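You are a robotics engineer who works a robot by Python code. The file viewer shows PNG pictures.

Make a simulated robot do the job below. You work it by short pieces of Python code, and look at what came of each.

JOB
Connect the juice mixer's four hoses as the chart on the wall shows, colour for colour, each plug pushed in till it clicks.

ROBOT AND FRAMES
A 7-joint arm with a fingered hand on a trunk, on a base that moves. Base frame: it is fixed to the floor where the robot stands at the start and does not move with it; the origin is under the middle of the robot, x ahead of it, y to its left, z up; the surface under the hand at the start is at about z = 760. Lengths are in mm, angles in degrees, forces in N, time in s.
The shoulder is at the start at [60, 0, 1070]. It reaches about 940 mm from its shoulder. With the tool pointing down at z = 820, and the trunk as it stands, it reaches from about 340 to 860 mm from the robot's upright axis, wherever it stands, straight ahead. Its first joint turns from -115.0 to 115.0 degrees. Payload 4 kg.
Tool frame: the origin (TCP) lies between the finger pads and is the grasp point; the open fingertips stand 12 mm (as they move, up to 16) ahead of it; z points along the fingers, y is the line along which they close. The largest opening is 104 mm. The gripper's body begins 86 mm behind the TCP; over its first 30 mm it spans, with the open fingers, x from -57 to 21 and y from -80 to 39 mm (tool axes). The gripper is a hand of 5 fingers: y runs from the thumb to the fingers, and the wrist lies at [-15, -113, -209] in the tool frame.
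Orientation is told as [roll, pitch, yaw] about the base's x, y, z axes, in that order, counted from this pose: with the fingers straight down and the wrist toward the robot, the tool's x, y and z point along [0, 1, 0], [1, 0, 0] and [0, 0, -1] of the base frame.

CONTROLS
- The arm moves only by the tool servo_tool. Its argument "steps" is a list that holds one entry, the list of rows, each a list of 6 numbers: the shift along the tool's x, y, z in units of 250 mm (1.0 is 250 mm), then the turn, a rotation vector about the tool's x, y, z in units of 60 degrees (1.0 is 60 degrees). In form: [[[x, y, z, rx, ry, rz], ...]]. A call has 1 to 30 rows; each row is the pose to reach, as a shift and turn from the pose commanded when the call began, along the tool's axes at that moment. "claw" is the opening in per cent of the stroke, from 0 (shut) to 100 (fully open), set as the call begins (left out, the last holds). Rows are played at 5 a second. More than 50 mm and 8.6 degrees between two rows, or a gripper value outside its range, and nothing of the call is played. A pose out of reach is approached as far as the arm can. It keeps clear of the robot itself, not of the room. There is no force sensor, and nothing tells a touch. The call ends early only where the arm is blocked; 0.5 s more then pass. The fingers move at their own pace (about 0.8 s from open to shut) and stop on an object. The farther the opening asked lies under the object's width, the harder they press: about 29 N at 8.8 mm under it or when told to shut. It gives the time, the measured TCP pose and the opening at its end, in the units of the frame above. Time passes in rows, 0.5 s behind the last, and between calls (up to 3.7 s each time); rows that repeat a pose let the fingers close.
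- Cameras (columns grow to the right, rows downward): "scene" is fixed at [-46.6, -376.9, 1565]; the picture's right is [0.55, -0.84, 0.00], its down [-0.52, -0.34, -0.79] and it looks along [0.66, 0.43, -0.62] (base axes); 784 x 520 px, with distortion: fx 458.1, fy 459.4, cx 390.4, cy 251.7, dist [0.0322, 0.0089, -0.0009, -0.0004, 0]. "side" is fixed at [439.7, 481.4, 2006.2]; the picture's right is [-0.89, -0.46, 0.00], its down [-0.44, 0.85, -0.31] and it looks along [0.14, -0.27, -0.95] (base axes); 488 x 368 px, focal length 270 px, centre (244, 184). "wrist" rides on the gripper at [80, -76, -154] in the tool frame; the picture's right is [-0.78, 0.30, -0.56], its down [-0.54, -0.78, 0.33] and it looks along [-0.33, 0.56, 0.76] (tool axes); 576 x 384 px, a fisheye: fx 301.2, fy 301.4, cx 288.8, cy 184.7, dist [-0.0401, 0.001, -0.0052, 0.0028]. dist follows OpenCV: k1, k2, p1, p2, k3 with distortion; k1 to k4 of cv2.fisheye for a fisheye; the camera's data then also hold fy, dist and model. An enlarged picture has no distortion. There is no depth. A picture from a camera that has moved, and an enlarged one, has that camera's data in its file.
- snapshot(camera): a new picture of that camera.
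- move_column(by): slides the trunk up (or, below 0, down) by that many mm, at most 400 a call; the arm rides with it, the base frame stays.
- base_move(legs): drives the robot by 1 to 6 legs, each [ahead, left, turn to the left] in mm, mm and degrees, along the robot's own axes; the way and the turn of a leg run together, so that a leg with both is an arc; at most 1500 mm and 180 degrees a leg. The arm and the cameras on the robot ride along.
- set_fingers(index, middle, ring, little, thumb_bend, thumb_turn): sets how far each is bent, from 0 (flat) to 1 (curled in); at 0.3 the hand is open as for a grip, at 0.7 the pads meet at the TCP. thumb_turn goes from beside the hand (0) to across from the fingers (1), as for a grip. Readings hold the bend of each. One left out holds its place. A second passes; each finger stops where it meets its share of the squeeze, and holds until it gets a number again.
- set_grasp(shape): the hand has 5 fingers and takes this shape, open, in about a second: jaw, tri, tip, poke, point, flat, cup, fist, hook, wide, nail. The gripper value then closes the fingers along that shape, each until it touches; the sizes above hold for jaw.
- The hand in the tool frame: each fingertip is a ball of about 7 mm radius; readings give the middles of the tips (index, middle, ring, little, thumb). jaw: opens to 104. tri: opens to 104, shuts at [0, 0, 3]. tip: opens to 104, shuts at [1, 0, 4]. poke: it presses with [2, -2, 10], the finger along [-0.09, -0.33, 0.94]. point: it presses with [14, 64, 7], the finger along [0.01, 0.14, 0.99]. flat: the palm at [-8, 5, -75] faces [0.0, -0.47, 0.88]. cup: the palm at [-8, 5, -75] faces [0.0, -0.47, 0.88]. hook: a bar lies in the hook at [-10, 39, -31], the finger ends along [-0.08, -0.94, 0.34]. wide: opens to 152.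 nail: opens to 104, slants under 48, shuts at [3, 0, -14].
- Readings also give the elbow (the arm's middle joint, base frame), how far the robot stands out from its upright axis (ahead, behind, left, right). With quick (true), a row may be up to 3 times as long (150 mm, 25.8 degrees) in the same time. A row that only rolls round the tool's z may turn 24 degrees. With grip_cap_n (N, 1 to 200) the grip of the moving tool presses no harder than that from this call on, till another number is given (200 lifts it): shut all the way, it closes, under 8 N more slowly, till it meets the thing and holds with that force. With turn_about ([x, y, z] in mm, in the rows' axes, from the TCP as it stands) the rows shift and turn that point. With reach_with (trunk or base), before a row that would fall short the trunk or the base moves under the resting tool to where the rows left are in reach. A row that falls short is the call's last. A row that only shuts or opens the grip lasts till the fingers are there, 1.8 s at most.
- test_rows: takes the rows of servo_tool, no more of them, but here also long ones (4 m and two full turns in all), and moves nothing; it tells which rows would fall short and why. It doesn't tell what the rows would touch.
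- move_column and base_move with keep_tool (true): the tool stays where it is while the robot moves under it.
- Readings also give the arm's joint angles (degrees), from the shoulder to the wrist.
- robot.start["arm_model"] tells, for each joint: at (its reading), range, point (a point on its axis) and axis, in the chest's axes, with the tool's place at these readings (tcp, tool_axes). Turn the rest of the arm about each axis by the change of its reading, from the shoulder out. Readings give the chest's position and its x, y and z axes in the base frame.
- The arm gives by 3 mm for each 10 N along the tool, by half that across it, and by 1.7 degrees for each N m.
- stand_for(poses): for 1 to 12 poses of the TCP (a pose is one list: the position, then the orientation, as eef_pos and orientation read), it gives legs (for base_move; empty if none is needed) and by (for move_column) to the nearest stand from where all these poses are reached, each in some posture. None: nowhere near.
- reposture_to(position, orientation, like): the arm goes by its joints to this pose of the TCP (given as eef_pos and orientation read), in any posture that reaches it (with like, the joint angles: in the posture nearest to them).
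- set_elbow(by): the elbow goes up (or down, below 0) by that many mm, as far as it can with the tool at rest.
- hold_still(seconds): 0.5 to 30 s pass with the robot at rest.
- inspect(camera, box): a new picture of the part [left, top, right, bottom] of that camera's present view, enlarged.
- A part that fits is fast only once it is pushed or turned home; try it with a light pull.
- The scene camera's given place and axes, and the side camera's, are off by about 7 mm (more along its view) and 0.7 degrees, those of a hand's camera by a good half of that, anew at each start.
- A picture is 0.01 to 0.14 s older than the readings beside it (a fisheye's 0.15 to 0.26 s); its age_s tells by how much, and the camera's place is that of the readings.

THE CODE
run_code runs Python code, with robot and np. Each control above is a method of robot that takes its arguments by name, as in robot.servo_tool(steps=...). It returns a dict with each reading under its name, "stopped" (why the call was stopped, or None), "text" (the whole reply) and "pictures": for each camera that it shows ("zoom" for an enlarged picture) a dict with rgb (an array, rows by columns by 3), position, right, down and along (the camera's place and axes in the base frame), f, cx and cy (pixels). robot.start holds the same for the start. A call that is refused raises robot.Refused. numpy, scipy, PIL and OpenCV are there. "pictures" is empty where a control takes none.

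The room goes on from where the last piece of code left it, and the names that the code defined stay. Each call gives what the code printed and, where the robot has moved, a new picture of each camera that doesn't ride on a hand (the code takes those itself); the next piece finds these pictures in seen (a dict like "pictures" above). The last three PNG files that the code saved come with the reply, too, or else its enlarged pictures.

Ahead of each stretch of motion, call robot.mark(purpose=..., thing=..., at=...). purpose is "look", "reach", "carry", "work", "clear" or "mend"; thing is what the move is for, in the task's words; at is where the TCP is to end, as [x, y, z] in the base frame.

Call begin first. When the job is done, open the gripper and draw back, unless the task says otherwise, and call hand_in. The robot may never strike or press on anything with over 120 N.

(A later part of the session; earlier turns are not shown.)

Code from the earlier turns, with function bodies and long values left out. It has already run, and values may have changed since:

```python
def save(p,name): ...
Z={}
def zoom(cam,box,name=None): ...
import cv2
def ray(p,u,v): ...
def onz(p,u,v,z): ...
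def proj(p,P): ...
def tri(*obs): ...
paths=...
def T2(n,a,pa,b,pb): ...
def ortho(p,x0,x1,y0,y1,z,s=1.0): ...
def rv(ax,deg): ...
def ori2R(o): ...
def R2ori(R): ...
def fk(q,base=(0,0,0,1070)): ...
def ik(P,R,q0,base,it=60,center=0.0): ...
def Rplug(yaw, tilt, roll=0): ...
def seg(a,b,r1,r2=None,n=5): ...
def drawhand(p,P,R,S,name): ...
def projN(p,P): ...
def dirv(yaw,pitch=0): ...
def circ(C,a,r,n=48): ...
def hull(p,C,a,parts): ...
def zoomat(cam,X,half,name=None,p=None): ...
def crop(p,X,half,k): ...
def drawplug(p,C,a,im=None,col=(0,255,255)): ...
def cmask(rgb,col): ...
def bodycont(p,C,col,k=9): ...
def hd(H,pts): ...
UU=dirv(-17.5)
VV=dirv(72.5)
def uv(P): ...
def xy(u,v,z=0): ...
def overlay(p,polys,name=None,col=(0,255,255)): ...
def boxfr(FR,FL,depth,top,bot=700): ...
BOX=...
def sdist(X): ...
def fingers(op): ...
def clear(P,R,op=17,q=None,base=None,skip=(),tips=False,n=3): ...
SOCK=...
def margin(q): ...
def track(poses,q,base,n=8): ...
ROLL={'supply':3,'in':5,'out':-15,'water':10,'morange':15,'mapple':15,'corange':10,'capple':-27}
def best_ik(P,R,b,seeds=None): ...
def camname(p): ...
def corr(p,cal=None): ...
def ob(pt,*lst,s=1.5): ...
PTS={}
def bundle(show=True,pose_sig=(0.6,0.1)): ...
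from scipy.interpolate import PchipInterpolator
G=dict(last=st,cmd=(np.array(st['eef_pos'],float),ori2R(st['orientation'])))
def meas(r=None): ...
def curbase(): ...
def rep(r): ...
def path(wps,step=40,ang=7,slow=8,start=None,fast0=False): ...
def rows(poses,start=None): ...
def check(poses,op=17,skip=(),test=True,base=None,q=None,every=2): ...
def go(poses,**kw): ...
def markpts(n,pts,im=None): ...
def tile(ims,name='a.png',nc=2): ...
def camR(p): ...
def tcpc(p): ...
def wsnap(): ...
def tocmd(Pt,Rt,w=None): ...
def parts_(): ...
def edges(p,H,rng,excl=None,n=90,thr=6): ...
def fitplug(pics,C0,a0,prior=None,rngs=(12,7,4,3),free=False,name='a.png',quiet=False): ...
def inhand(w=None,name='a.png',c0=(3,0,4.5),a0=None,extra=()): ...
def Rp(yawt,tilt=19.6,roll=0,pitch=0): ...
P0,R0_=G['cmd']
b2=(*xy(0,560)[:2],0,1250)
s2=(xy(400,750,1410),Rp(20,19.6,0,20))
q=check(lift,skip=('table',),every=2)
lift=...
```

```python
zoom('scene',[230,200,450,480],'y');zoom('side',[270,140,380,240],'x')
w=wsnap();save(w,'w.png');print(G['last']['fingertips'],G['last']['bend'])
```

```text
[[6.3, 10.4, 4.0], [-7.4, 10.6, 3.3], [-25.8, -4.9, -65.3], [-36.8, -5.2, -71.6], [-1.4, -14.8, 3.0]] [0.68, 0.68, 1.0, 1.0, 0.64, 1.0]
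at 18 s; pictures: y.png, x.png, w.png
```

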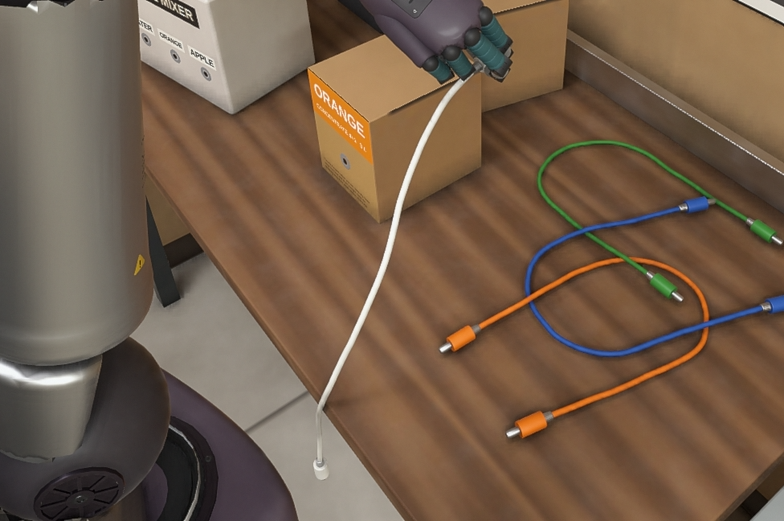

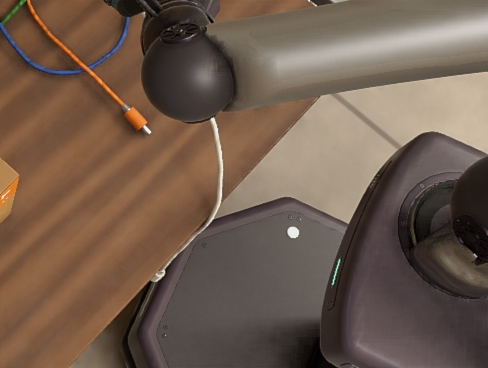

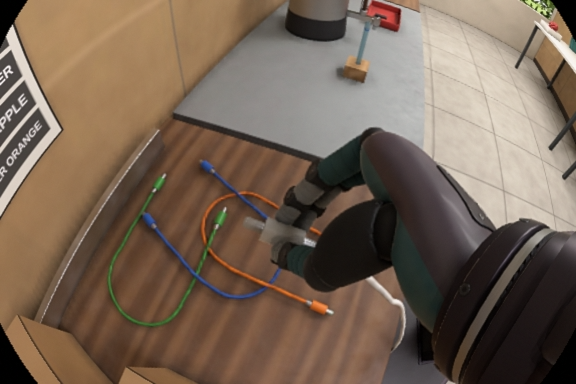

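```python
print(tri((corr(Z['y']),321,468),(corr(Z['x']),159,275)),uv(tri((corr(Z['y']),321,468),(corr(Z['x']),159,275))[0]))
Pc,Rc=tcpc(w)
zoomat('scene',Pc,40,'s3');zoomat('wrist',Pc,48,'w3',w)
C,a1=fitplug([corr(Z['w3'])],Pc+Rc@np.array([2.2,-1.5,4.5]),Rc@np.array([0.94,-0.05,0.34]),rngs=(6,4,3),name='a.png');print(Rc.T@(C-Pc),Rc.T@a1*57.3)
```

```text
(array([298.9,  80. , 569. ]), [2.0, 2.0]) [261.  166.2]
C [ 504.5  -26.8 1097.3] yaw -11.3 pitch 13.2 rms 0.61 sd [0.1 0.4 0.8 0.7 1.4]
[ 2.4 -1.   4.5] [54.3 -3.2 18.1]
at 22 s; pictures: s3.png, w3.png, a.png
```

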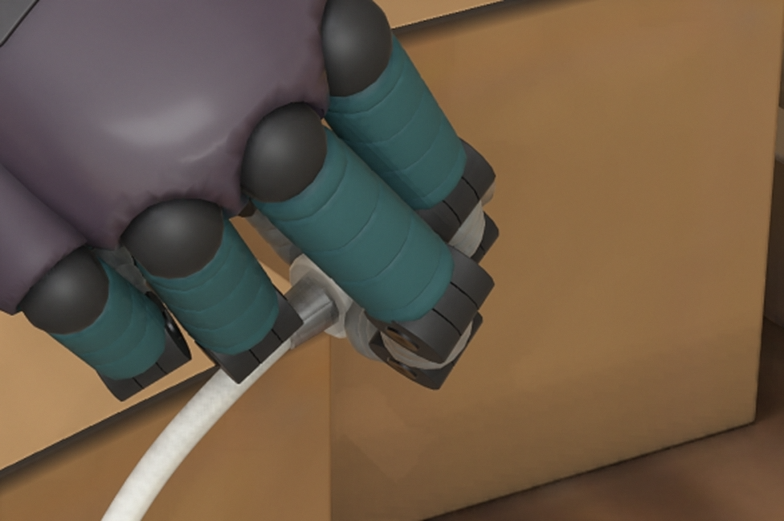

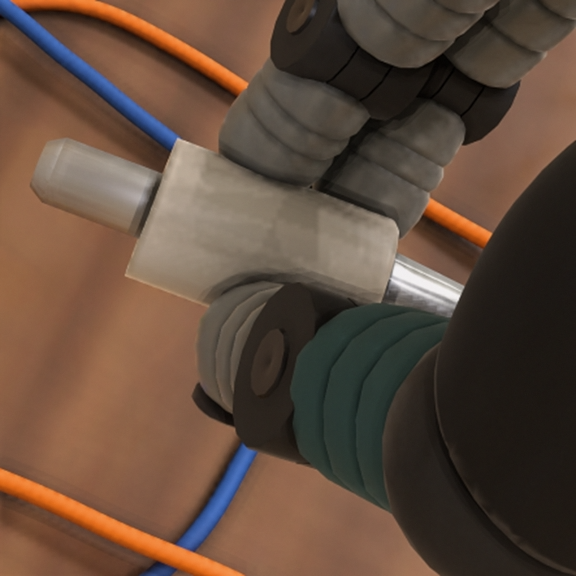

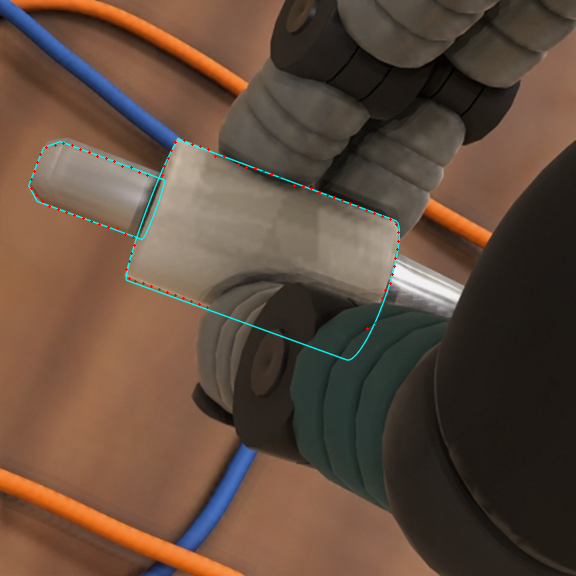

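```python
lift=path([(xy(430,130,1230),Rp(0,19,0,25)),(xy(405,130,1320),Rp(0,19,0,33)),(xy(430,130,1410),Rp(0,19,0,40))],step=32,slow=8)
q=check(lift,every=2)
```

```text
0 [ 494.  -24. 1113.] [ 32.  11.  57. 106. 122. -81. -21.] 0 ('orange', 238)
2 [ 473.  -15. 1161.] [ 35.   1.  59. 106. 127. -80. -24.] 0 ('orange', 277)
4 [ 453.   -7. 1218.] [ 33.  -8.  54. 104. 132. -81. -28.] 0 ('table', 306)
6 [ 434.   -0. 1274.] [ 24. -14.  46. 101. 132. -84. -31.] 0 ('table', 306)
8 [ 426.    2. 1334.] [ 16. -15.  40.  95. 129. -88. -33.] 0 ('table', 306)
10 [ 438.   -2. 1385.] [ 13. -12.  37.  87. 124. -91. -35.] 0 ('table', 306)
12 [ 449.   -5. 1410.] [ 11. -10.  36.  83. 120. -92. -36.] 0 ('table', 306)
13 rows; worst ('orange', 238, 0)
every row is in reach
fingertips at the last pose, as now bent (base frame): [[452.0, -18.0, 1414.0], [444.0, -17.0, 1403.0], [384.0, 19.0, 1424.0], [374.0, 22.0, 1416.0], [456.0, 7.0, 1409.0]]
at 26 s; pictures: scene, side
```

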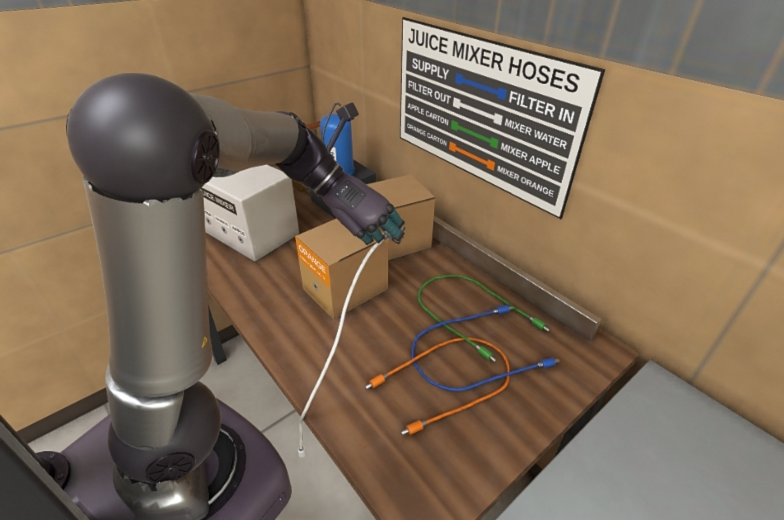

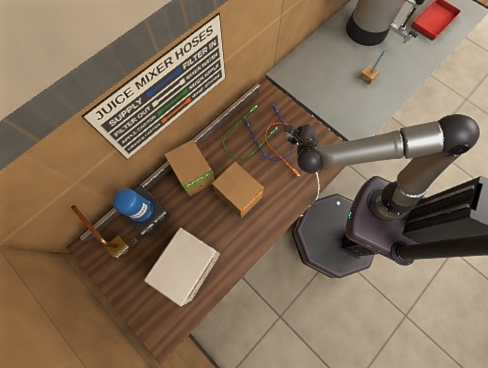

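```python
go(lift)
zoom('scene',[200,40,520,440],'y');zoom('side',[250,110,380,230],'x')
c,at=inhand(name='b.png',c0=(2.4,-1,4.5),a0=np.array([0.947,-0.05,0.316]))
```

```text
t 33.6 pos [449.5, -6.4, 1411.3] ori [59.0, 0.1, -107.5] w 0.0 q [15.2, -10.8, 38.2, 83.2, 122.1, -90.1, -36.4] base [-0.1, 1.0, 0.0] 1070.0 stopped None
C [ 455.5   -8.1 1408.4] yaw -16.5 pitch 36.7 rms 0.22 sd [0.7 1.2 1.6 1.2 1.9]
in hand c [ 0.8 -0.1  6.8] tilt 22.3 yaw -0.8 tip [26.5 -0.5 17.4]
at 34 s; pictures: scene, side, y.png, x.png, b.png
```

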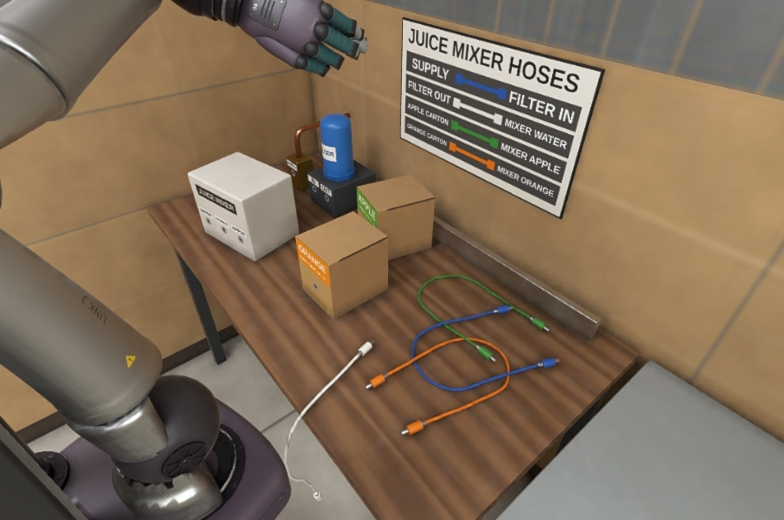

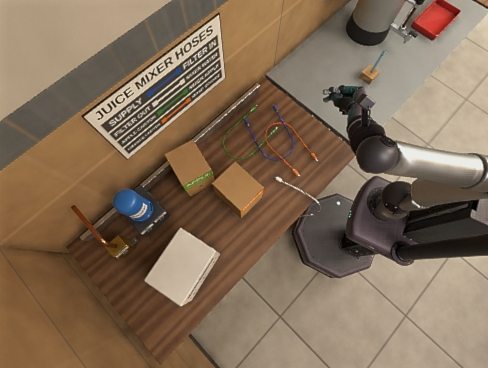

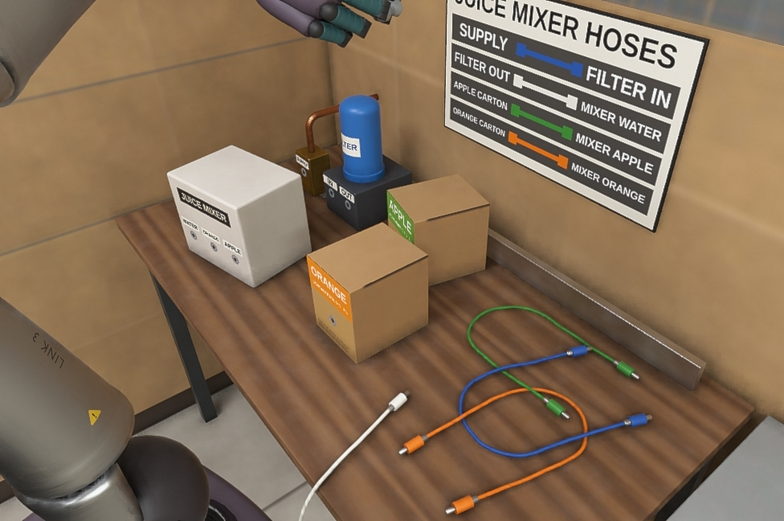

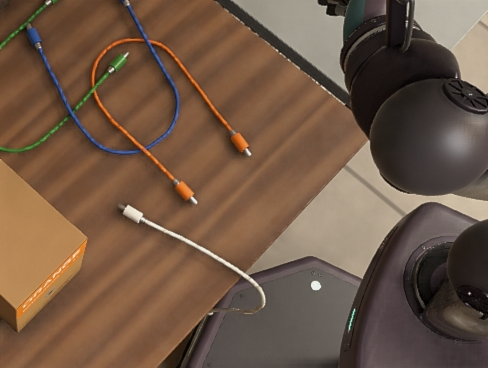

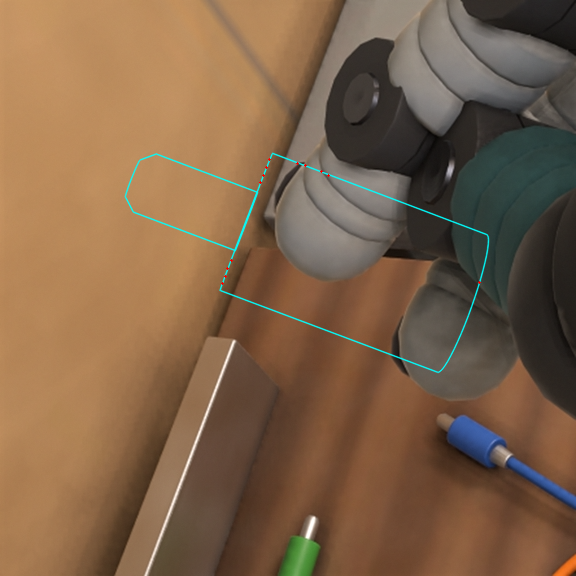

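```python
def findplug(p,col,guess,z=769.5,rad=60):
    m=cmask(p['rgb'],col);d=cv2.distanceTransform(m,cv2.DIST_L2,5);c=proj(p,guess)
    k=p['f']/((np.array(guess)-p['position'])@p['along'])
    yy,xx=np.mgrid[:m.shape[0],:m.shape[1]];d[np.hypot(xx-c[0],yy-c[1])>rad*k]=0
    s=d>0.75*d.max();return onz(p,xx[s].mean(),yy[s].mean(),z)
flat=lambda z=769.5,s=0.5:(lambda C,a:[(C[2]-z)/s,a[2]/0.03])
Cold=onz(corr(Z['y']),398,402,769.5);Bold=onz(corr(Z['y']),355,445,764);yaw0=np.degrees(np.arctan2(*(Cold-Bold)[1::-1]))
print(Cold,yaw0,onz(corr(Z['x']),131,213,769.5))
p=corr(zoomat('scene',Cold,65,'s4'));Cn=findplug(p,'W',Cold,rad=120);print('now',Cn)
Cn,an=fitplug([p],Cn,dirv(yaw0),prior=flat(),name='a.png')
yaw=np.degrees(np.arctan2(an[1],an[0]))
if abs(yaw-yaw0)<25 and np.linalg.norm(Cn-Cold)<100:
    robot.mark(purpose='mend',thing='white hose plug',at=[float(v) for v in Cn+[0,0,3]])
    Rg=Rplug(yaw,10);Pg=Cn-dirv(yaw)*4
    pp=path([(Pg+[0,0,250],Rplug(yaw,20)),(Pg+[0,0,35],Rg)],step=46)
    q=np.array(G['last']['joint angles']);print(min(clear(*x,34,skip=('table',),n=1)[0][1] for x in pp))
    go(pp,claw=32)
    w=wsnap();Pc,Rc=tcpc(w);p=corr(zoomat('wrist',Cn,60,'w4',w));C2=findplug(p,'W',Cn,rad=40)
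    C2,a2=fitplug([p],C2,an,prior=flat(s=1.5),name='b.png');print(G['last']['fingertips'])
```

```text
[483.6  29.1 769.5] -4.804635818926348 [488.1  30.7 769.5]
now [487.4  29.  769.5]
C [484.4  29.1 769.5] yaw -5.8 pitch 0.5 rms 0.04 sd [0.4 0.3 0.5 0.9 1.3]
38
t 41.9 pos [481.1, 27.3, 805.7] ori [10.3, 0.1, -96.0] w 12.2 q [3.4, 49.0, 30.0, 108.3, 110.4, -66.6, -8.0] base [-0.1, 1.0, 0.0] 1069.0 stopped None
C [479.7  28.1 768.7] yaw -5.8 pitch 0.3 rms 0.48 sd [0.3 0.4 1.  0.6 1.4]
[[6.7, -0.2, -2.1], [-9.8, -3.6, -7.6], [-25.1, -6.5, -55.7], [-37.3, -8.0, -61.5], [0.8, 14.3, -9.9]]
at 42 s; pictures: scene, side, a.png, w4.png, b.png
```

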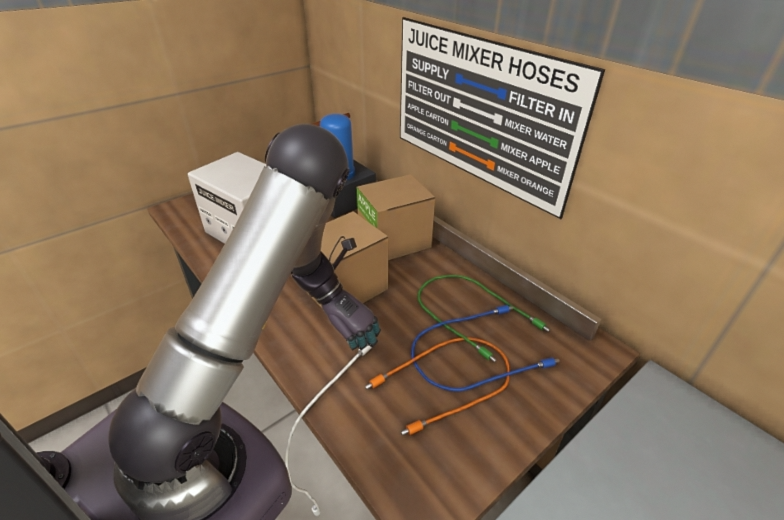

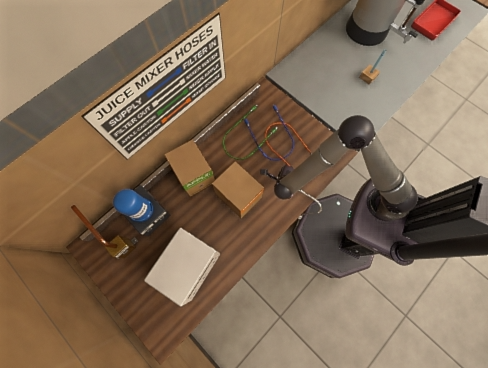

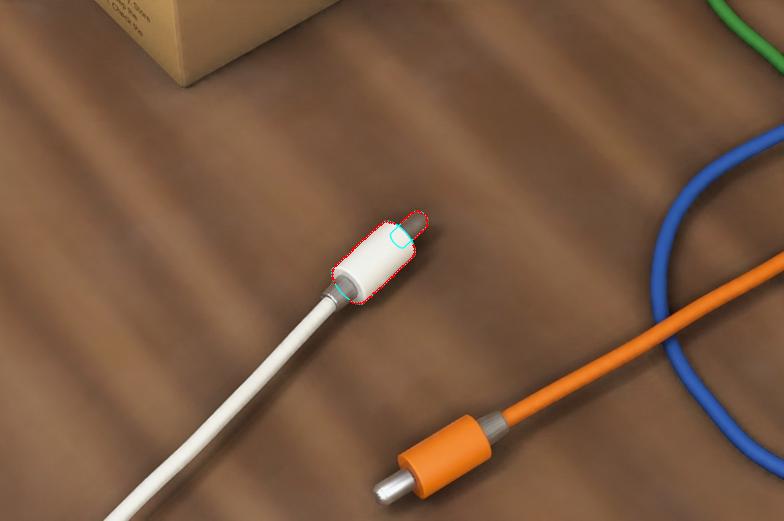

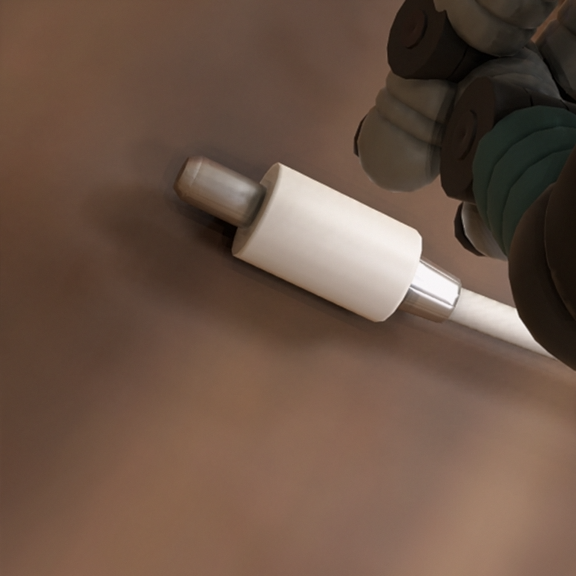

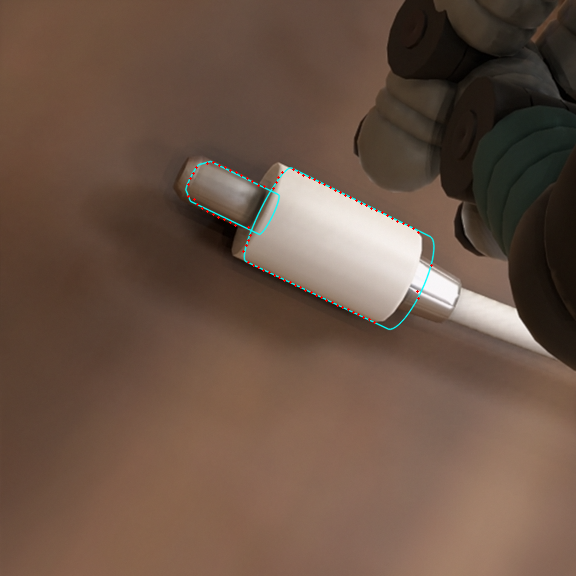

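```python
r=rep(robot.set_grasp(shape='tri'));print(r['fingertips'],r['bend'])
w=wsnap();Pc,Rc=tcpc(w);save(w,'w.png');zoomat('wrist',Pc,110,'w4',w)
p=corr(zoomat('scene',Cold,65,'s4'))
```

```text
t 45.7 pos [481.1, 27.3, 805.6] ori [10.3, 0.1, -96.0] w 97.4 q [3.4, 49.1, 30.0, 108.3, 110.4, -66.6, -8.0] base [-0.1, 1.0, 0.0] 1069.0 stopped None
[[8.9, 53.9, 4.2], [-8.9, 59.4, 5.2], [-25.1, -6.5, -55.7], [-37.3, -8.0, -61.5], [0.1, -56.8, 1.8]] [0.32, 0.3, 0.95, 0.96, 0.34, 0.98]
at 46 s; pictures: scene, side, w.png, w4.png, s4.png
```

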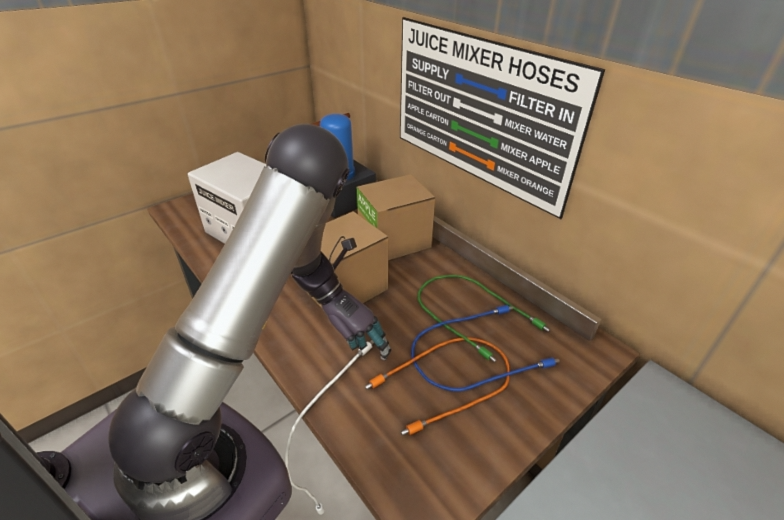

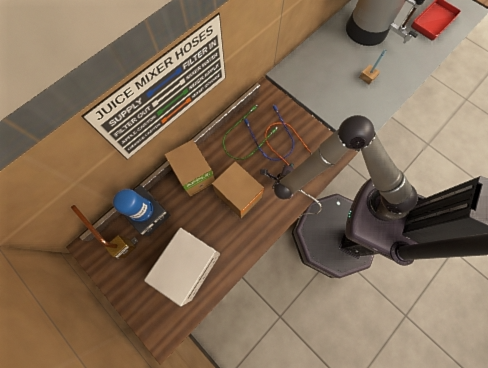

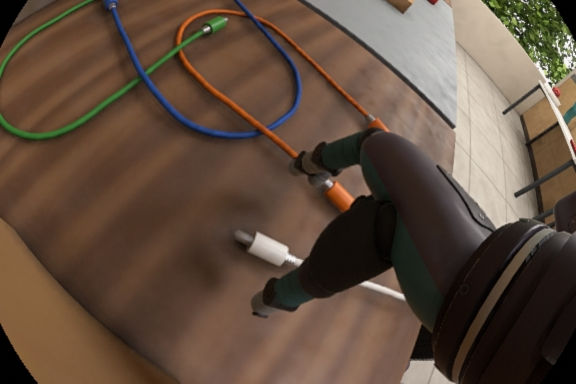

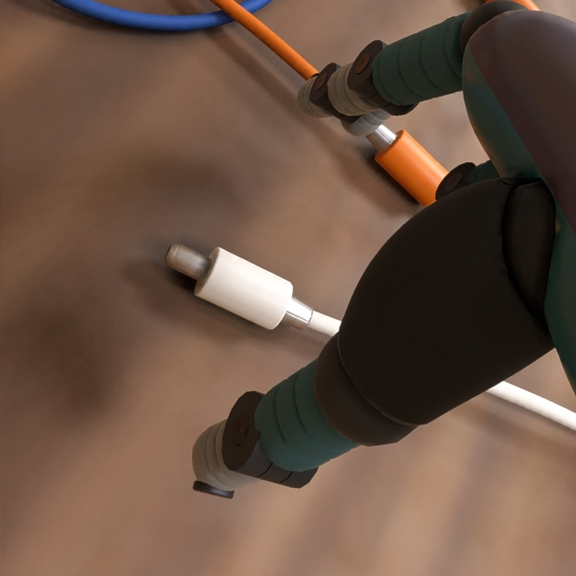

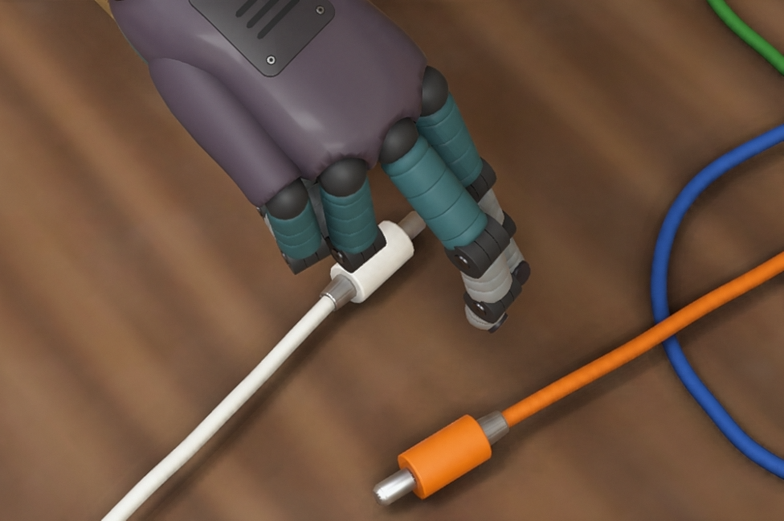

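```python
pz=corr(zoom('scene',[230,200,450,480]))
pts=[(465,78),(448,100),(432,125),(418,152),(406,185),(397,220),(388,255),(375,290),(358,328),(340,365),(325,400),(319,415)]
A=np.array([504.5,-26.8,1097.3])-dirv(-12,13)*23.5;E=onz(pz,322,408,764);print(A,E,uv(E))
d=(E-A)*[1,1,0];d/=np.linalg.norm(d);n=np.cross(d,[0,0,1])
for q in pts:
    o,rr=ray(pz,*q);X=o+rr*((A-o)@n)/(rr@n);print(round((X-A)@d),round(X[2]-A[2]),end=' | ')
zoom('scene',[250,380,370,520],'y');zoom('side',[280,170,340,230],'x')
```

```text
[ 482.1  -22.  1092. ] [282.   31.8 764. ] [259.4 115.1]
9 -1 | 30 -16 | 49 -35 | 67 -58 | 83 -90 | 96 -127 | 110 -167 | 129 -204 | 153 -243 | 179 -280 | 202 -319 | 212 -336 |
at 46 s; pictures: y.png, x.png
```

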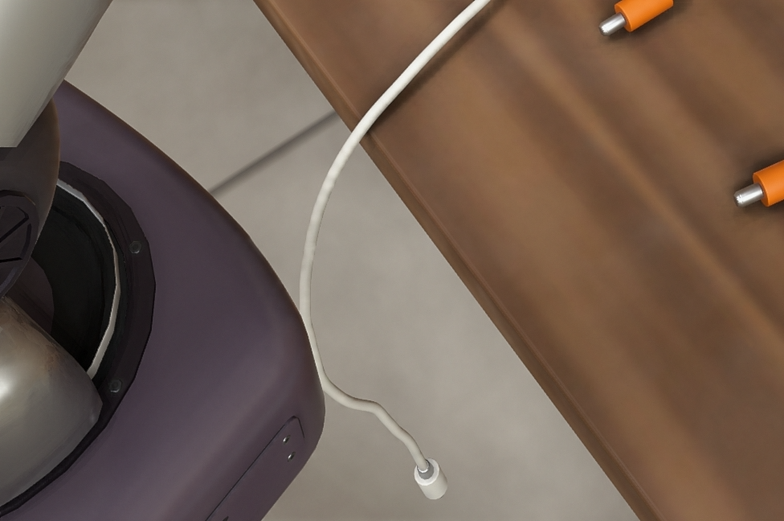

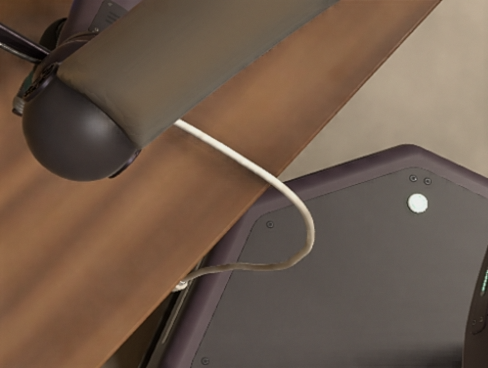

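```python
SB=[BOX[k] for k in ('mixer','orange','apple','filter','supply','table')]
SB[-1]=boxfr(xy(262,-240)[:2],xy(262,1080)[:2],680,761,720)
BC=np.array([b[0] for b in SB]);BR=np.array([b[1] for b in SB]);BH=np.array([b[2] for b in SB])
PAR=np.array([[2.5e6,300,0.8],[1.2e6,200,0.8],[4e6,300,0.9],[2.5e6,150,0.6]])
def rodsim(X0,drive,T,fix2=None,PAR=PAR,dt=5e-4,rec=0.5):
    B=len(PAR);X=np.array(np.broadcast_to(X0,(B,)+np.shape(X0)[-2:]),float);N=X.shape[1];V=np.zeros_like(X);l=25.
    m=np.full((B,N),l);m[:,-2:]+=PAR[:,1:2]/2;kb=(PAR[:,0]*9810/l**3)[:,None,None];mu=PAR[:,2][:,None];out=[]
    rad=np.full(N,3.3);rad[-2:]=7
    for s in range(int(T/dt)):
        t=s*dt
        if s%4==0:
            P,a=drive(t);tg=np.array([P,P-a*l]);vt=(tg-X[:,:2])/(4*dt)
        V[:,:2]=vt
        e=X[:,1:]-X[:,:-1];L=np.sqrt((e*e).sum(2,keepdims=True));u=e/L;dv=V[:,1:]-V[:,:-1]
        fs=(2.5e7*(L-l)+3e3*(dv*u).sum(2,keepdims=True))*u
        c=kb*((e[:,1:]-e[:,:-1])+0.0006*(dv[:,1:]-dv[:,:-1]))
        F=np.zeros_like(X);F[:,:-1]+=fs;F[:,1:]-=fs;F[:,:-2]-=c;F[:,1:-1]+=2*c;F[:,2:]-=c
        V+=dt*(F/m[...,None]-2.5*V);V[...,2]-=dt*9810;V[:,:2]=vt
        if fix2 is not None:V[:,-2:]=0
        if s%5==0:
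            Lc=np.einsum('bnki,kij->bnkj',X[:,:,None]-BC,BR);d=np.abs(Lc)-BH;dp=np.maximum(d,0);ds=np.sqrt((dp*dp).sum(3))
            inside=ds<1e-9;nn=np.where(inside[...,None],d==d.max(3,keepdims=True),dp/np.maximum(ds,1e-9)[...,None])*np.sign(Lc);ds=np.where(inside,d.max(3),ds)
            nw=np.einsum('bnkj,kij->bnki',nn,BR);k=ds[...,:-1].argmin(2)[...,None]
            CN=[np.take_along_axis(nw,k[...,None],2)[:,:,0],nw[:,:,-1]];CD=[np.take_along_axis(ds,k,2)[...,0]-rad,ds[...,-1]-rad];Xc=X.copy()
        for n_,d_ in zip(CN,CD):
            g=d_+((X-Xc)*n_).sum(2);vn=(V*n_).sum(2);j=np.maximum(0,-vn-np.where(g>0,g/dt,g*0.02/dt));j[:,:2]=0
            vt_=V-vn[...,None]*n_;sp=np.sqrt((vt_*vt_).sum(2))+1e-9
            V+=j[...,None]*n_-vt_*np.minimum(1,mu*j/sp)[...,None]
        X+=V*dt
        if s%int(rec/dt)==0:out.append(X.copy())
    out.append(X.copy());return np.array(out)
def mkdrive(poses,at,rowt=0.2):
    Ps=np.array([p for p,R in poses]);As=np.array([R@at for p,R in poses]);ts=np.arange(len(poses))*rowt
    def d(t):
        i=min(int(t/rowt),len(poses)-2);s=min(1,t/rowt-i);a=As[i]*(1-s)+As[i+1]*s
        return Ps[i]*(1-s)+Ps[i+1]*s,a/np.linalg.norm(a)
    return d,ts[-1]
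def plan_img(sims,name='a.png',s=0.6,extra=()):
    ims=[]
    for Xs in sims:
        im=np.full((int(800*s),int(1400*s),3),255,np.uint8)
        px=lambda P:np.stack([(1100-np.asarray(P)[...,:2]@VV[:2])*s,(950-np.asarray(P)[...,:2]@UU[:2])*s],-1).astype(np.int32)
        for c,R,h in SB:cv2.polylines(im,[px([c+R@(h*[i,j,0]) for i,j in [(1,1),(1,-1),(-1,-1),(-1,1)]])],True,(0,0,0),1)
        for X,col in zip(Xs,[(255,0,0),(0,160,0),(0,0,255),(220,0,220),(0,180,180),(150,100,0)]):
            cv2.polylines(im,[px(X)],False,col,1,cv2.LINE_AA);cv2.line(im,tuple(px(X[-3])),tuple(px(X[-1])),col,4)
        ims.append(im)
    tile(ims,name,2 if len(ims)>1 else 1)
def endinfo(Xs):
    for X in Xs:
        d=uv(X[-1]-X[-3]);print('   end',uv(X[-2]).round(),'z',round(X[-2,2]),'pin',round(np.degrees(np.arctan2(d[1],d[0]))%360))
def resamp(P,n=27,l=25):
    P=np.array(P,float);s=np.r_[0,np.cumsum(np.linalg.norm(np.diff(P,axis=0),axis=1))];t=np.linspace(0,s[-1],n)
    return PchipInterpolator(s,P)(t),s[-1]
Wp=[[503.4,-12,770]]+[[*(onz(corr(Z['hoses']),*q,764)[:2]),765] for q in paths['W'][::-1]]+[[376,71,768]]
X0,Ltot=resamp(Wp);print(Ltot)
import time;t0=time.time()
Ra=Rplug(85.6,19.6);s0=(np.array([503.4,-12,772]),Ra);at0=Ra.T@dirv(85.6)
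pp=[s0]*3+path([(s0[0]+[0,0,35],Ra),(xy(490,130,900),Rp(50,19.6,0,0)),(xy(490,120,1020),Rp(10,19.6,0,5)),(xy(485,125,1100),Rp(3,19.6,0,12))],slow=14,start=s0)
d,T=mkdrive(pp,at0);o=rodsim(X0,d,T+1.5);print(time.time()-t0)
for i in (1,4,-1):endinfo(o[i])
plan_img([o[1],o[3],o[5],o[-1]])
```

```text
654.8329588624185
4.056329250335693
   end [335. 155.] z 768 pin 77
   end [337. 155.] z 768 pin 83
   end [334. 155.] z 768 pin 75
   end [334. 154.] z 768 pin 76
   end [335. 155.] z 768 pin 77
   end [337. 155.] z 768 pin 83
   end [334. 155.] z 768 pin 76
   end [334. 154.] z 768 pin 76
   end [335. 155.] z 768 pin 82
   end [337. 155.] z 768 pin 74
   end [334. 156.] z 768 pin 83
   end [333. 154.] z 768 pin 81
at 46 s; pictures: a.png
```

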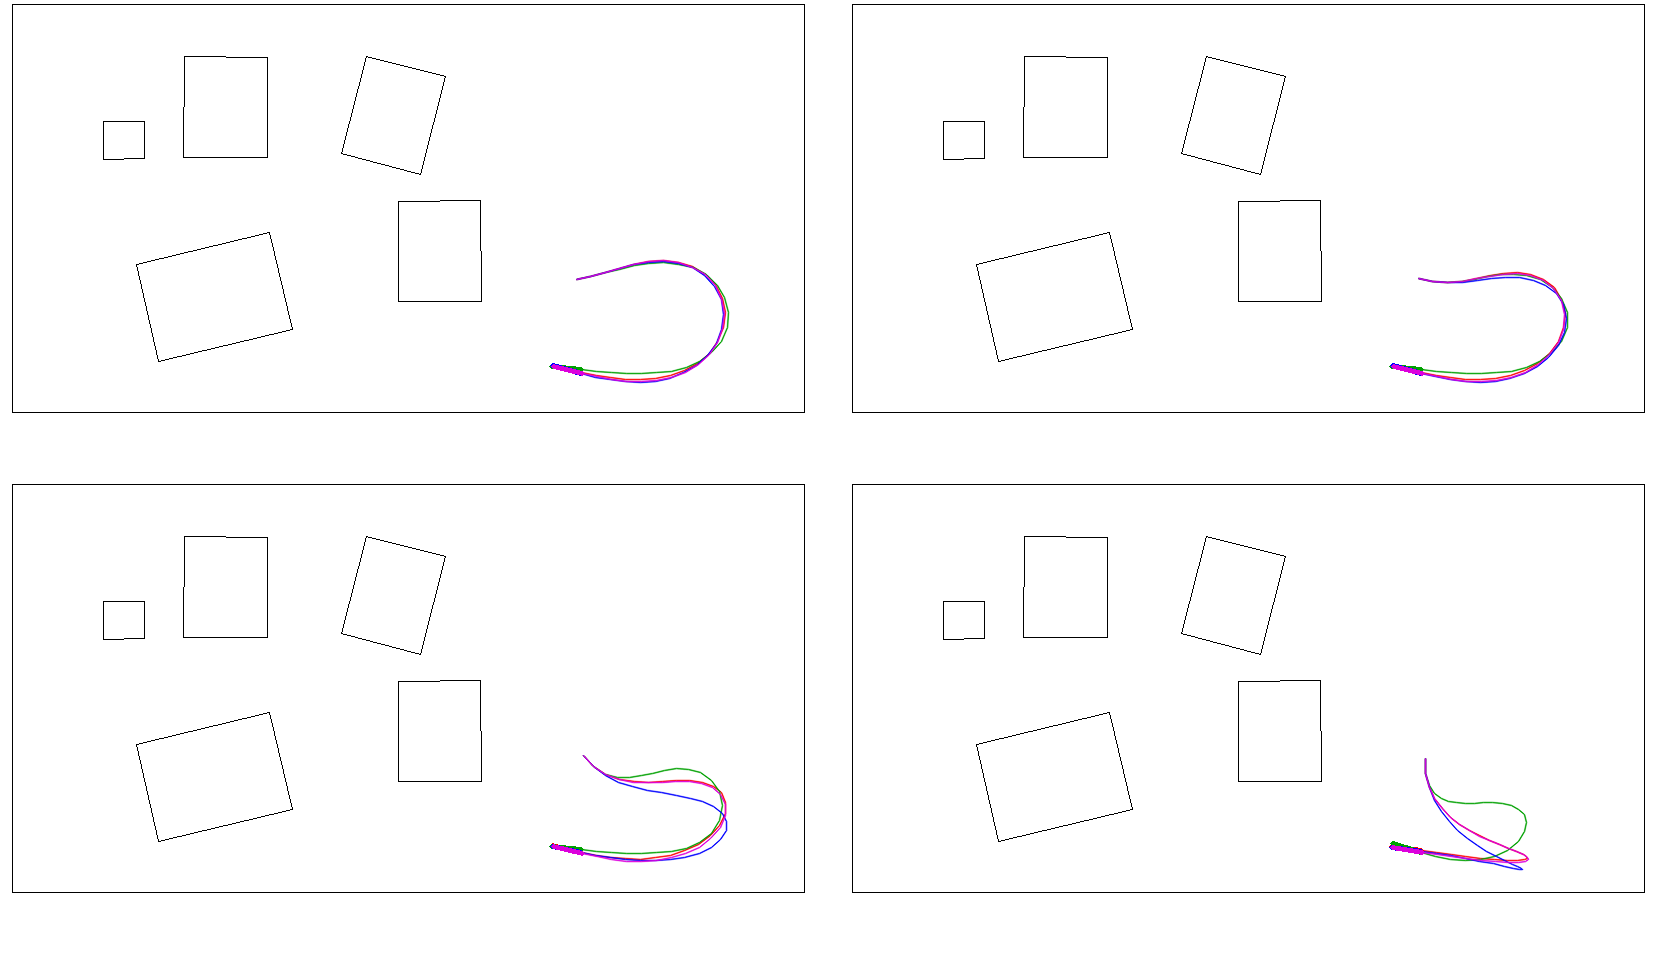

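```python
PAR2=np.array([[2.5e6,100,0.4],[2.5e6,50,0.6],[4e6,100,0.4],[1.5e6,50,0.35],[4e6,300,0.3],[2.5e6,30,0.8]])
o=rodsim(X0,d,T+2.5,PAR=PAR2)
for i in (1,6,-1):endinfo(o[i])
plan_img([o[1],o[5],o[7],o[-1]])
# the present state: plug on the table, rest over the edge
a=dirv(-5.8);Xs=np.array([[484,29,769.5]-a*25*i-[0,0,min(i,2)*2.5] for i in range(27)])
o=rodsim(Xs,lambda t:(Xs[0],a),3,PAR=PAR2)
for X in o[-1]:print(np.array([[uv(p)[0],p[2]] for p in X[6::3]]).round().tolist())
print('seen',[ (uv(X).round(),X[2].round(),e) for X,e in [tri((corr(Z['y']),430,478),(corr(Z['x']),179,288)),tri((corr(Z['y']),322,375),(corr(Z['x']),285,266)),tri((corr(Z['y']),306,290),(corr(Z['x']),311,243))]])
```

```text
end [312. 151.] z 768 pin 82
   end [327. 152.] z 768 pin 78
   end [165.  51.] z 651 pin 134
   end [326. 152.] z 768 pin 79
   end [283. 149.] z 768 pin 84
   end [333. 153.] z 768 pin 78
   end [312. 151.] z 768 pin 77
   end [327. 153.] z 768 pin 82
   end [ 218. -151.] z 530 pin 237
   end [325. 151.] z 768 pin 76
   end [208.  68.] z 459 pin 143
   end [333. 153.] z 768 pin 81
   end [312. 151.] z 768 pin 78
   end [327. 153.] z 768 pin 83
   end [223. 102.] z 558 pin 187
   end [215.   2.] z 715 pin 229
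   end [233. 110.] z 552 pin 184
   end [333. 154.] z 768 pin 83
[[304.0, 770.0], [242.0, 733.0], [216.0, 663.0], [207.0, 588.0], [204.0, 513.0], [205.0, 438.0], [207.0, 362.0]]
[[304.0, 770.0], [242.0, 734.0], [213.0, 665.0], [202.0, 590.0], [198.0, 515.0], [197.0, 440.0], [197.0, 365.0]]
[[305.0, 771.0], [241.0, 735.0], [207.0, 669.0], [191.0, 595.0], [184.0, 520.0], [180.0, 445.0], [178.0, 370.0]]
[[304.0, 770.0], [243.0, 732.0], [222.0, 660.0], [216.0, 585.0], [216.0, 510.0], [218.0, 434.0], [221.0, 359.0]]
[[304.0, 771.0], [242.0, 733.0], [214.0, 663.0], [204.0, 589.0], [201.0, 513.0], [201.0, 437.0], [202.0, 362.0]]
[[304.0, 770.0], [242.0, 734.0], [211.0, 666.0], [199.0, 592.0], [194.0, 517.0], [192.0, 442.0], [191.0, 366.0]]
seen [(array([261., 126.]), np.float64(360.0), [2.7, 2.7]), (array([209., 113.]), np.float64(592.0), [0.2, 0.2]), (array([211., 113.]), np.float64(680.0), [1.0, 1.0])]
at 46 s; pictures: a.png
```

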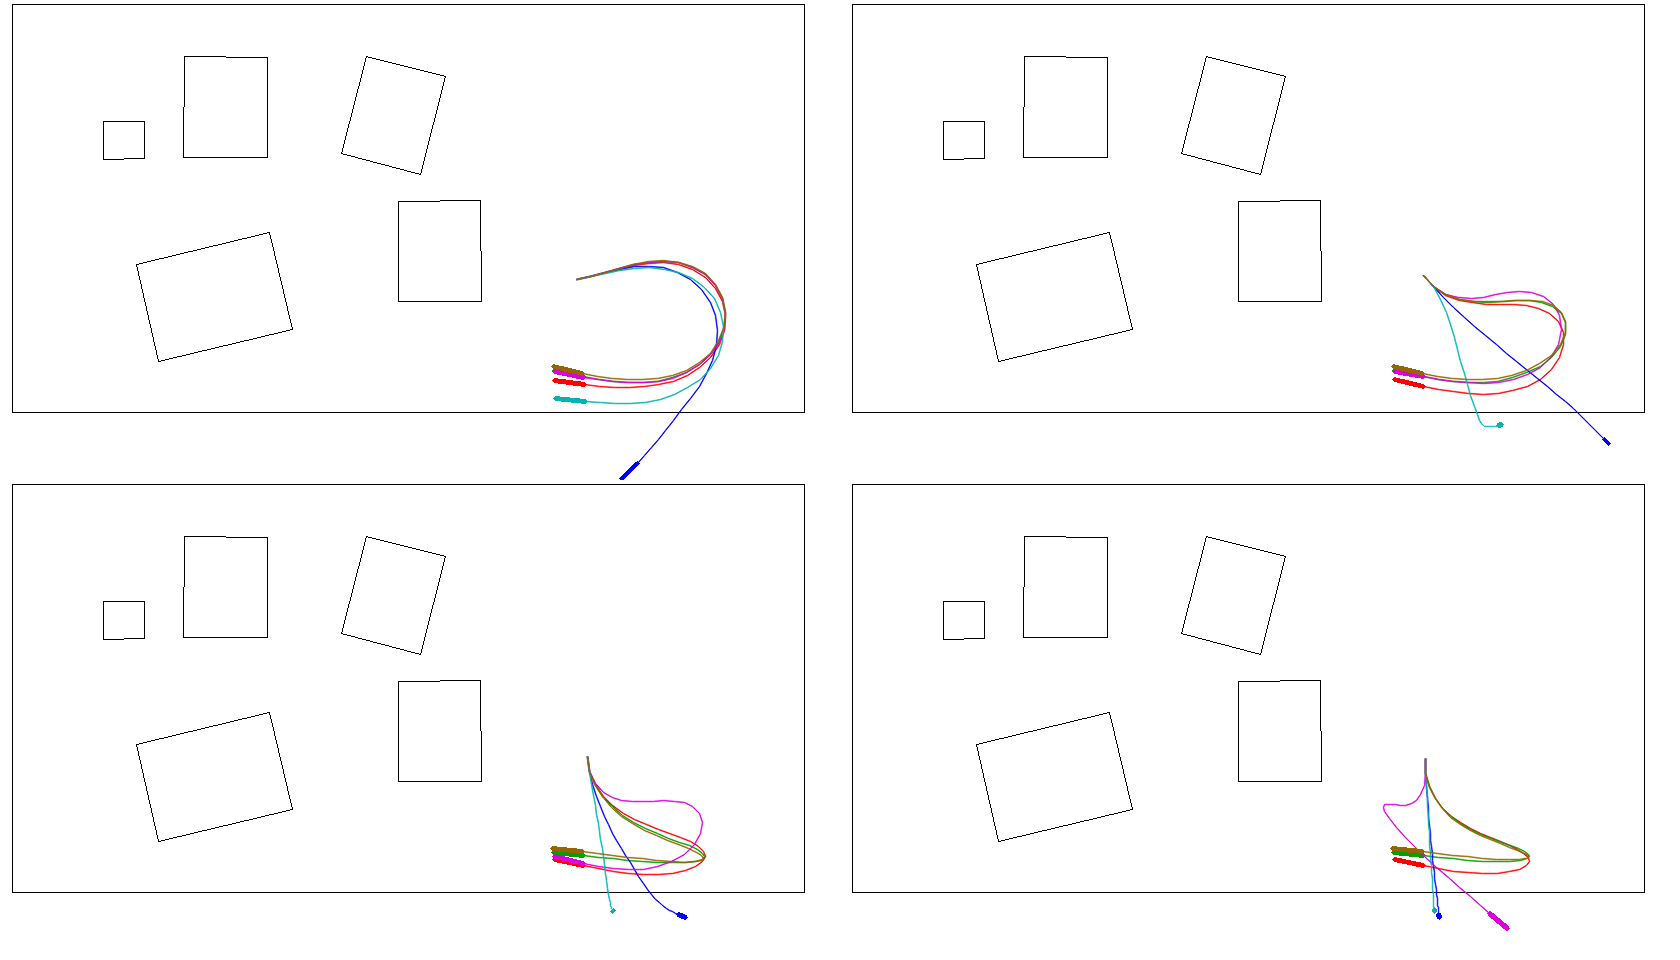

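```python
PAR3=np.array([[2.5e6,100,0.4],[2.5e6,50,0.6],[1.5e6,50,0.35],[2.5e6,300,0.6],[3e6,200,0.4]])
AT=rv([0,1,0],-12)@np.array([1.,0,0])
def hang(P,R):
    a=R@AT;X=[P];d=-a
    for i in range(26):
        X.append(X[-1]+d*25);d=d+np.array([0,0,-0.3]);d/=np.linalg.norm(d)
    X=np.array(X);X[:,2]+=400
    o=rodsim(X,lambda t:(X[0],a),2.5,PAR=PAR3)[-1];o[...,2]-=400;return o
def pickclear(u,v,pin,tilt=10):
    best=[]
    for ro in (-8,0,8):
        R=Rp(pin,tilt,ro);P=xy(u,v,772);best.append((clear(P,R,30,skip=('table',),tips=True,n=1)[0][1],ro))
    return max(best)
def endinfo(Xs):
    for X in Xs:
        d=uv(X[-1]-X[-3]);c=uv(X[-2]);pin=np.degrees(np.arctan2(d[1],d[0]))%360
        print('   end',c.round(),'z',round(X[-2,2]),'pin',round(pin),'clear',pickclear(*c,pin))
def trylay(wps,step=35):
    s0=wps[0];X=hang(*s0);pp=[s0]+path(wps[1:],start=s0,step=step)
    d,T=mkdrive(pp,AT);o=rodsim(X,d,T+1,PAR=PAR3);print('hang',uv(X[0,-1]),X[:,-1,2],'T',T);endinfo(o[-1]);return o
fin=[(xy(640,692,900),Rp(0,12,-15)),(xy(668,692,821),Rp(0,12,-15))]
oA=trylay([(xy(440,560,1400),Rp(0,12,0,35)),(xy(470,540,1300),Rp(0,12,0,30)),(xy(600,480,1130),Rp(10,12,0,15)),(xy(660,580,1030),Rp(20,12,-10,0)),(xy(645,680,960),Rp(5,12,-15))]+fin)
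oB=trylay([(xy(400,230,1400),Rp(30,12,0,35)),(xy(410,330,1320),Rp(40,12,0,30)),(xy(460,520,1170),Rp(40,12,0,15)),(xy(600,660,1020),Rp(20,12,-10,0))]+fin)
oC=trylay([(xy(420,590,1400),Rp(-20,12,0,35)),(xy(430,520,1300),Rp(-30,12,0,30)),(xy(520,440,1150),Rp(-20,12,0,15)),(xy(660,500,1050),Rp(20,12,-10,0)),(xy(660,660,980),Rp(20,12,-15))]+fin)
oD=trylay([(xy(470,530,1400),Rp(0,12,0,35)),(xy(500,530,1300),Rp(0,12,0,30)),(xy(700,530,1100),Rp(0,12,0,15)),(xy(680,620,1000),Rp(10,12,-10,0)),(xy(645,685,940),Rp(0,12,-15))]+fin)
plan_img([o[-1] for o in (oA,oB,oC,oD)])
```

```text
hang [370.5 560. ] [765.8 766.8 763.7 762.2 765.1] T 4.800000000000001
   end [186. 435.] z 626 pin 208 clear (144, 8)
   end [161. 424.] z 698 pin 192 clear (185, 8)
   end [246. 551.] z 762 pin 135 clear (117, -8)
   end [310. 560.] z 768 pin 87 clear (66, -8)
   end [216. 454.] z 608 pin 231 clear (105, 8)
hang [339.8 195.3] [765.8 766.8 763.7 762.2 765.1] T 5.4
   end [342. 211.] z 768 pin 258 clear (29, 8)
   end [345. 211.] z 768 pin 259 clear (28, 8)
   end [341. 212.] z 768 pin 254 clear (35, -8)
   end [352. 221.] z 768 pin 249 clear (30, -8)
   end [341. 213.] z 768 pin 257 clear (30, 8)
hang [354.7 613.8] [765.8 766.8 763.7 762.2 765.1] T 5.6000000000000005
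   end [188. 440.] z 624 pin 207 clear (144, 8)
   end [168. 441.] z 696 pin 186 clear (186, 8)
   end [216. 577.] z 733 pin 140 clear (130, -8)
   end [347. 591.] z 768 pin 72 clear (26, -8)
   end [201. 451.] z 614 pin 208 clear (131, 8)
hang [400.5 530. ] [765.8 766.8 763.7 762.2 765.1] T 4.800000000000001
   end [187. 450.] z 622 pin 200 clear (151, 8)
   end [175. 387.] z 676 pin 211 clear (153, 8)
   end [421. 457.] z 768 pin 187 clear (-45, 8)
   end [393. 511.] z 768 pin 61 clear (43, -8)
   end [181. 484.] z 618 pin 184 clear (175, 8)
at 46 s; pictures: a.png
```

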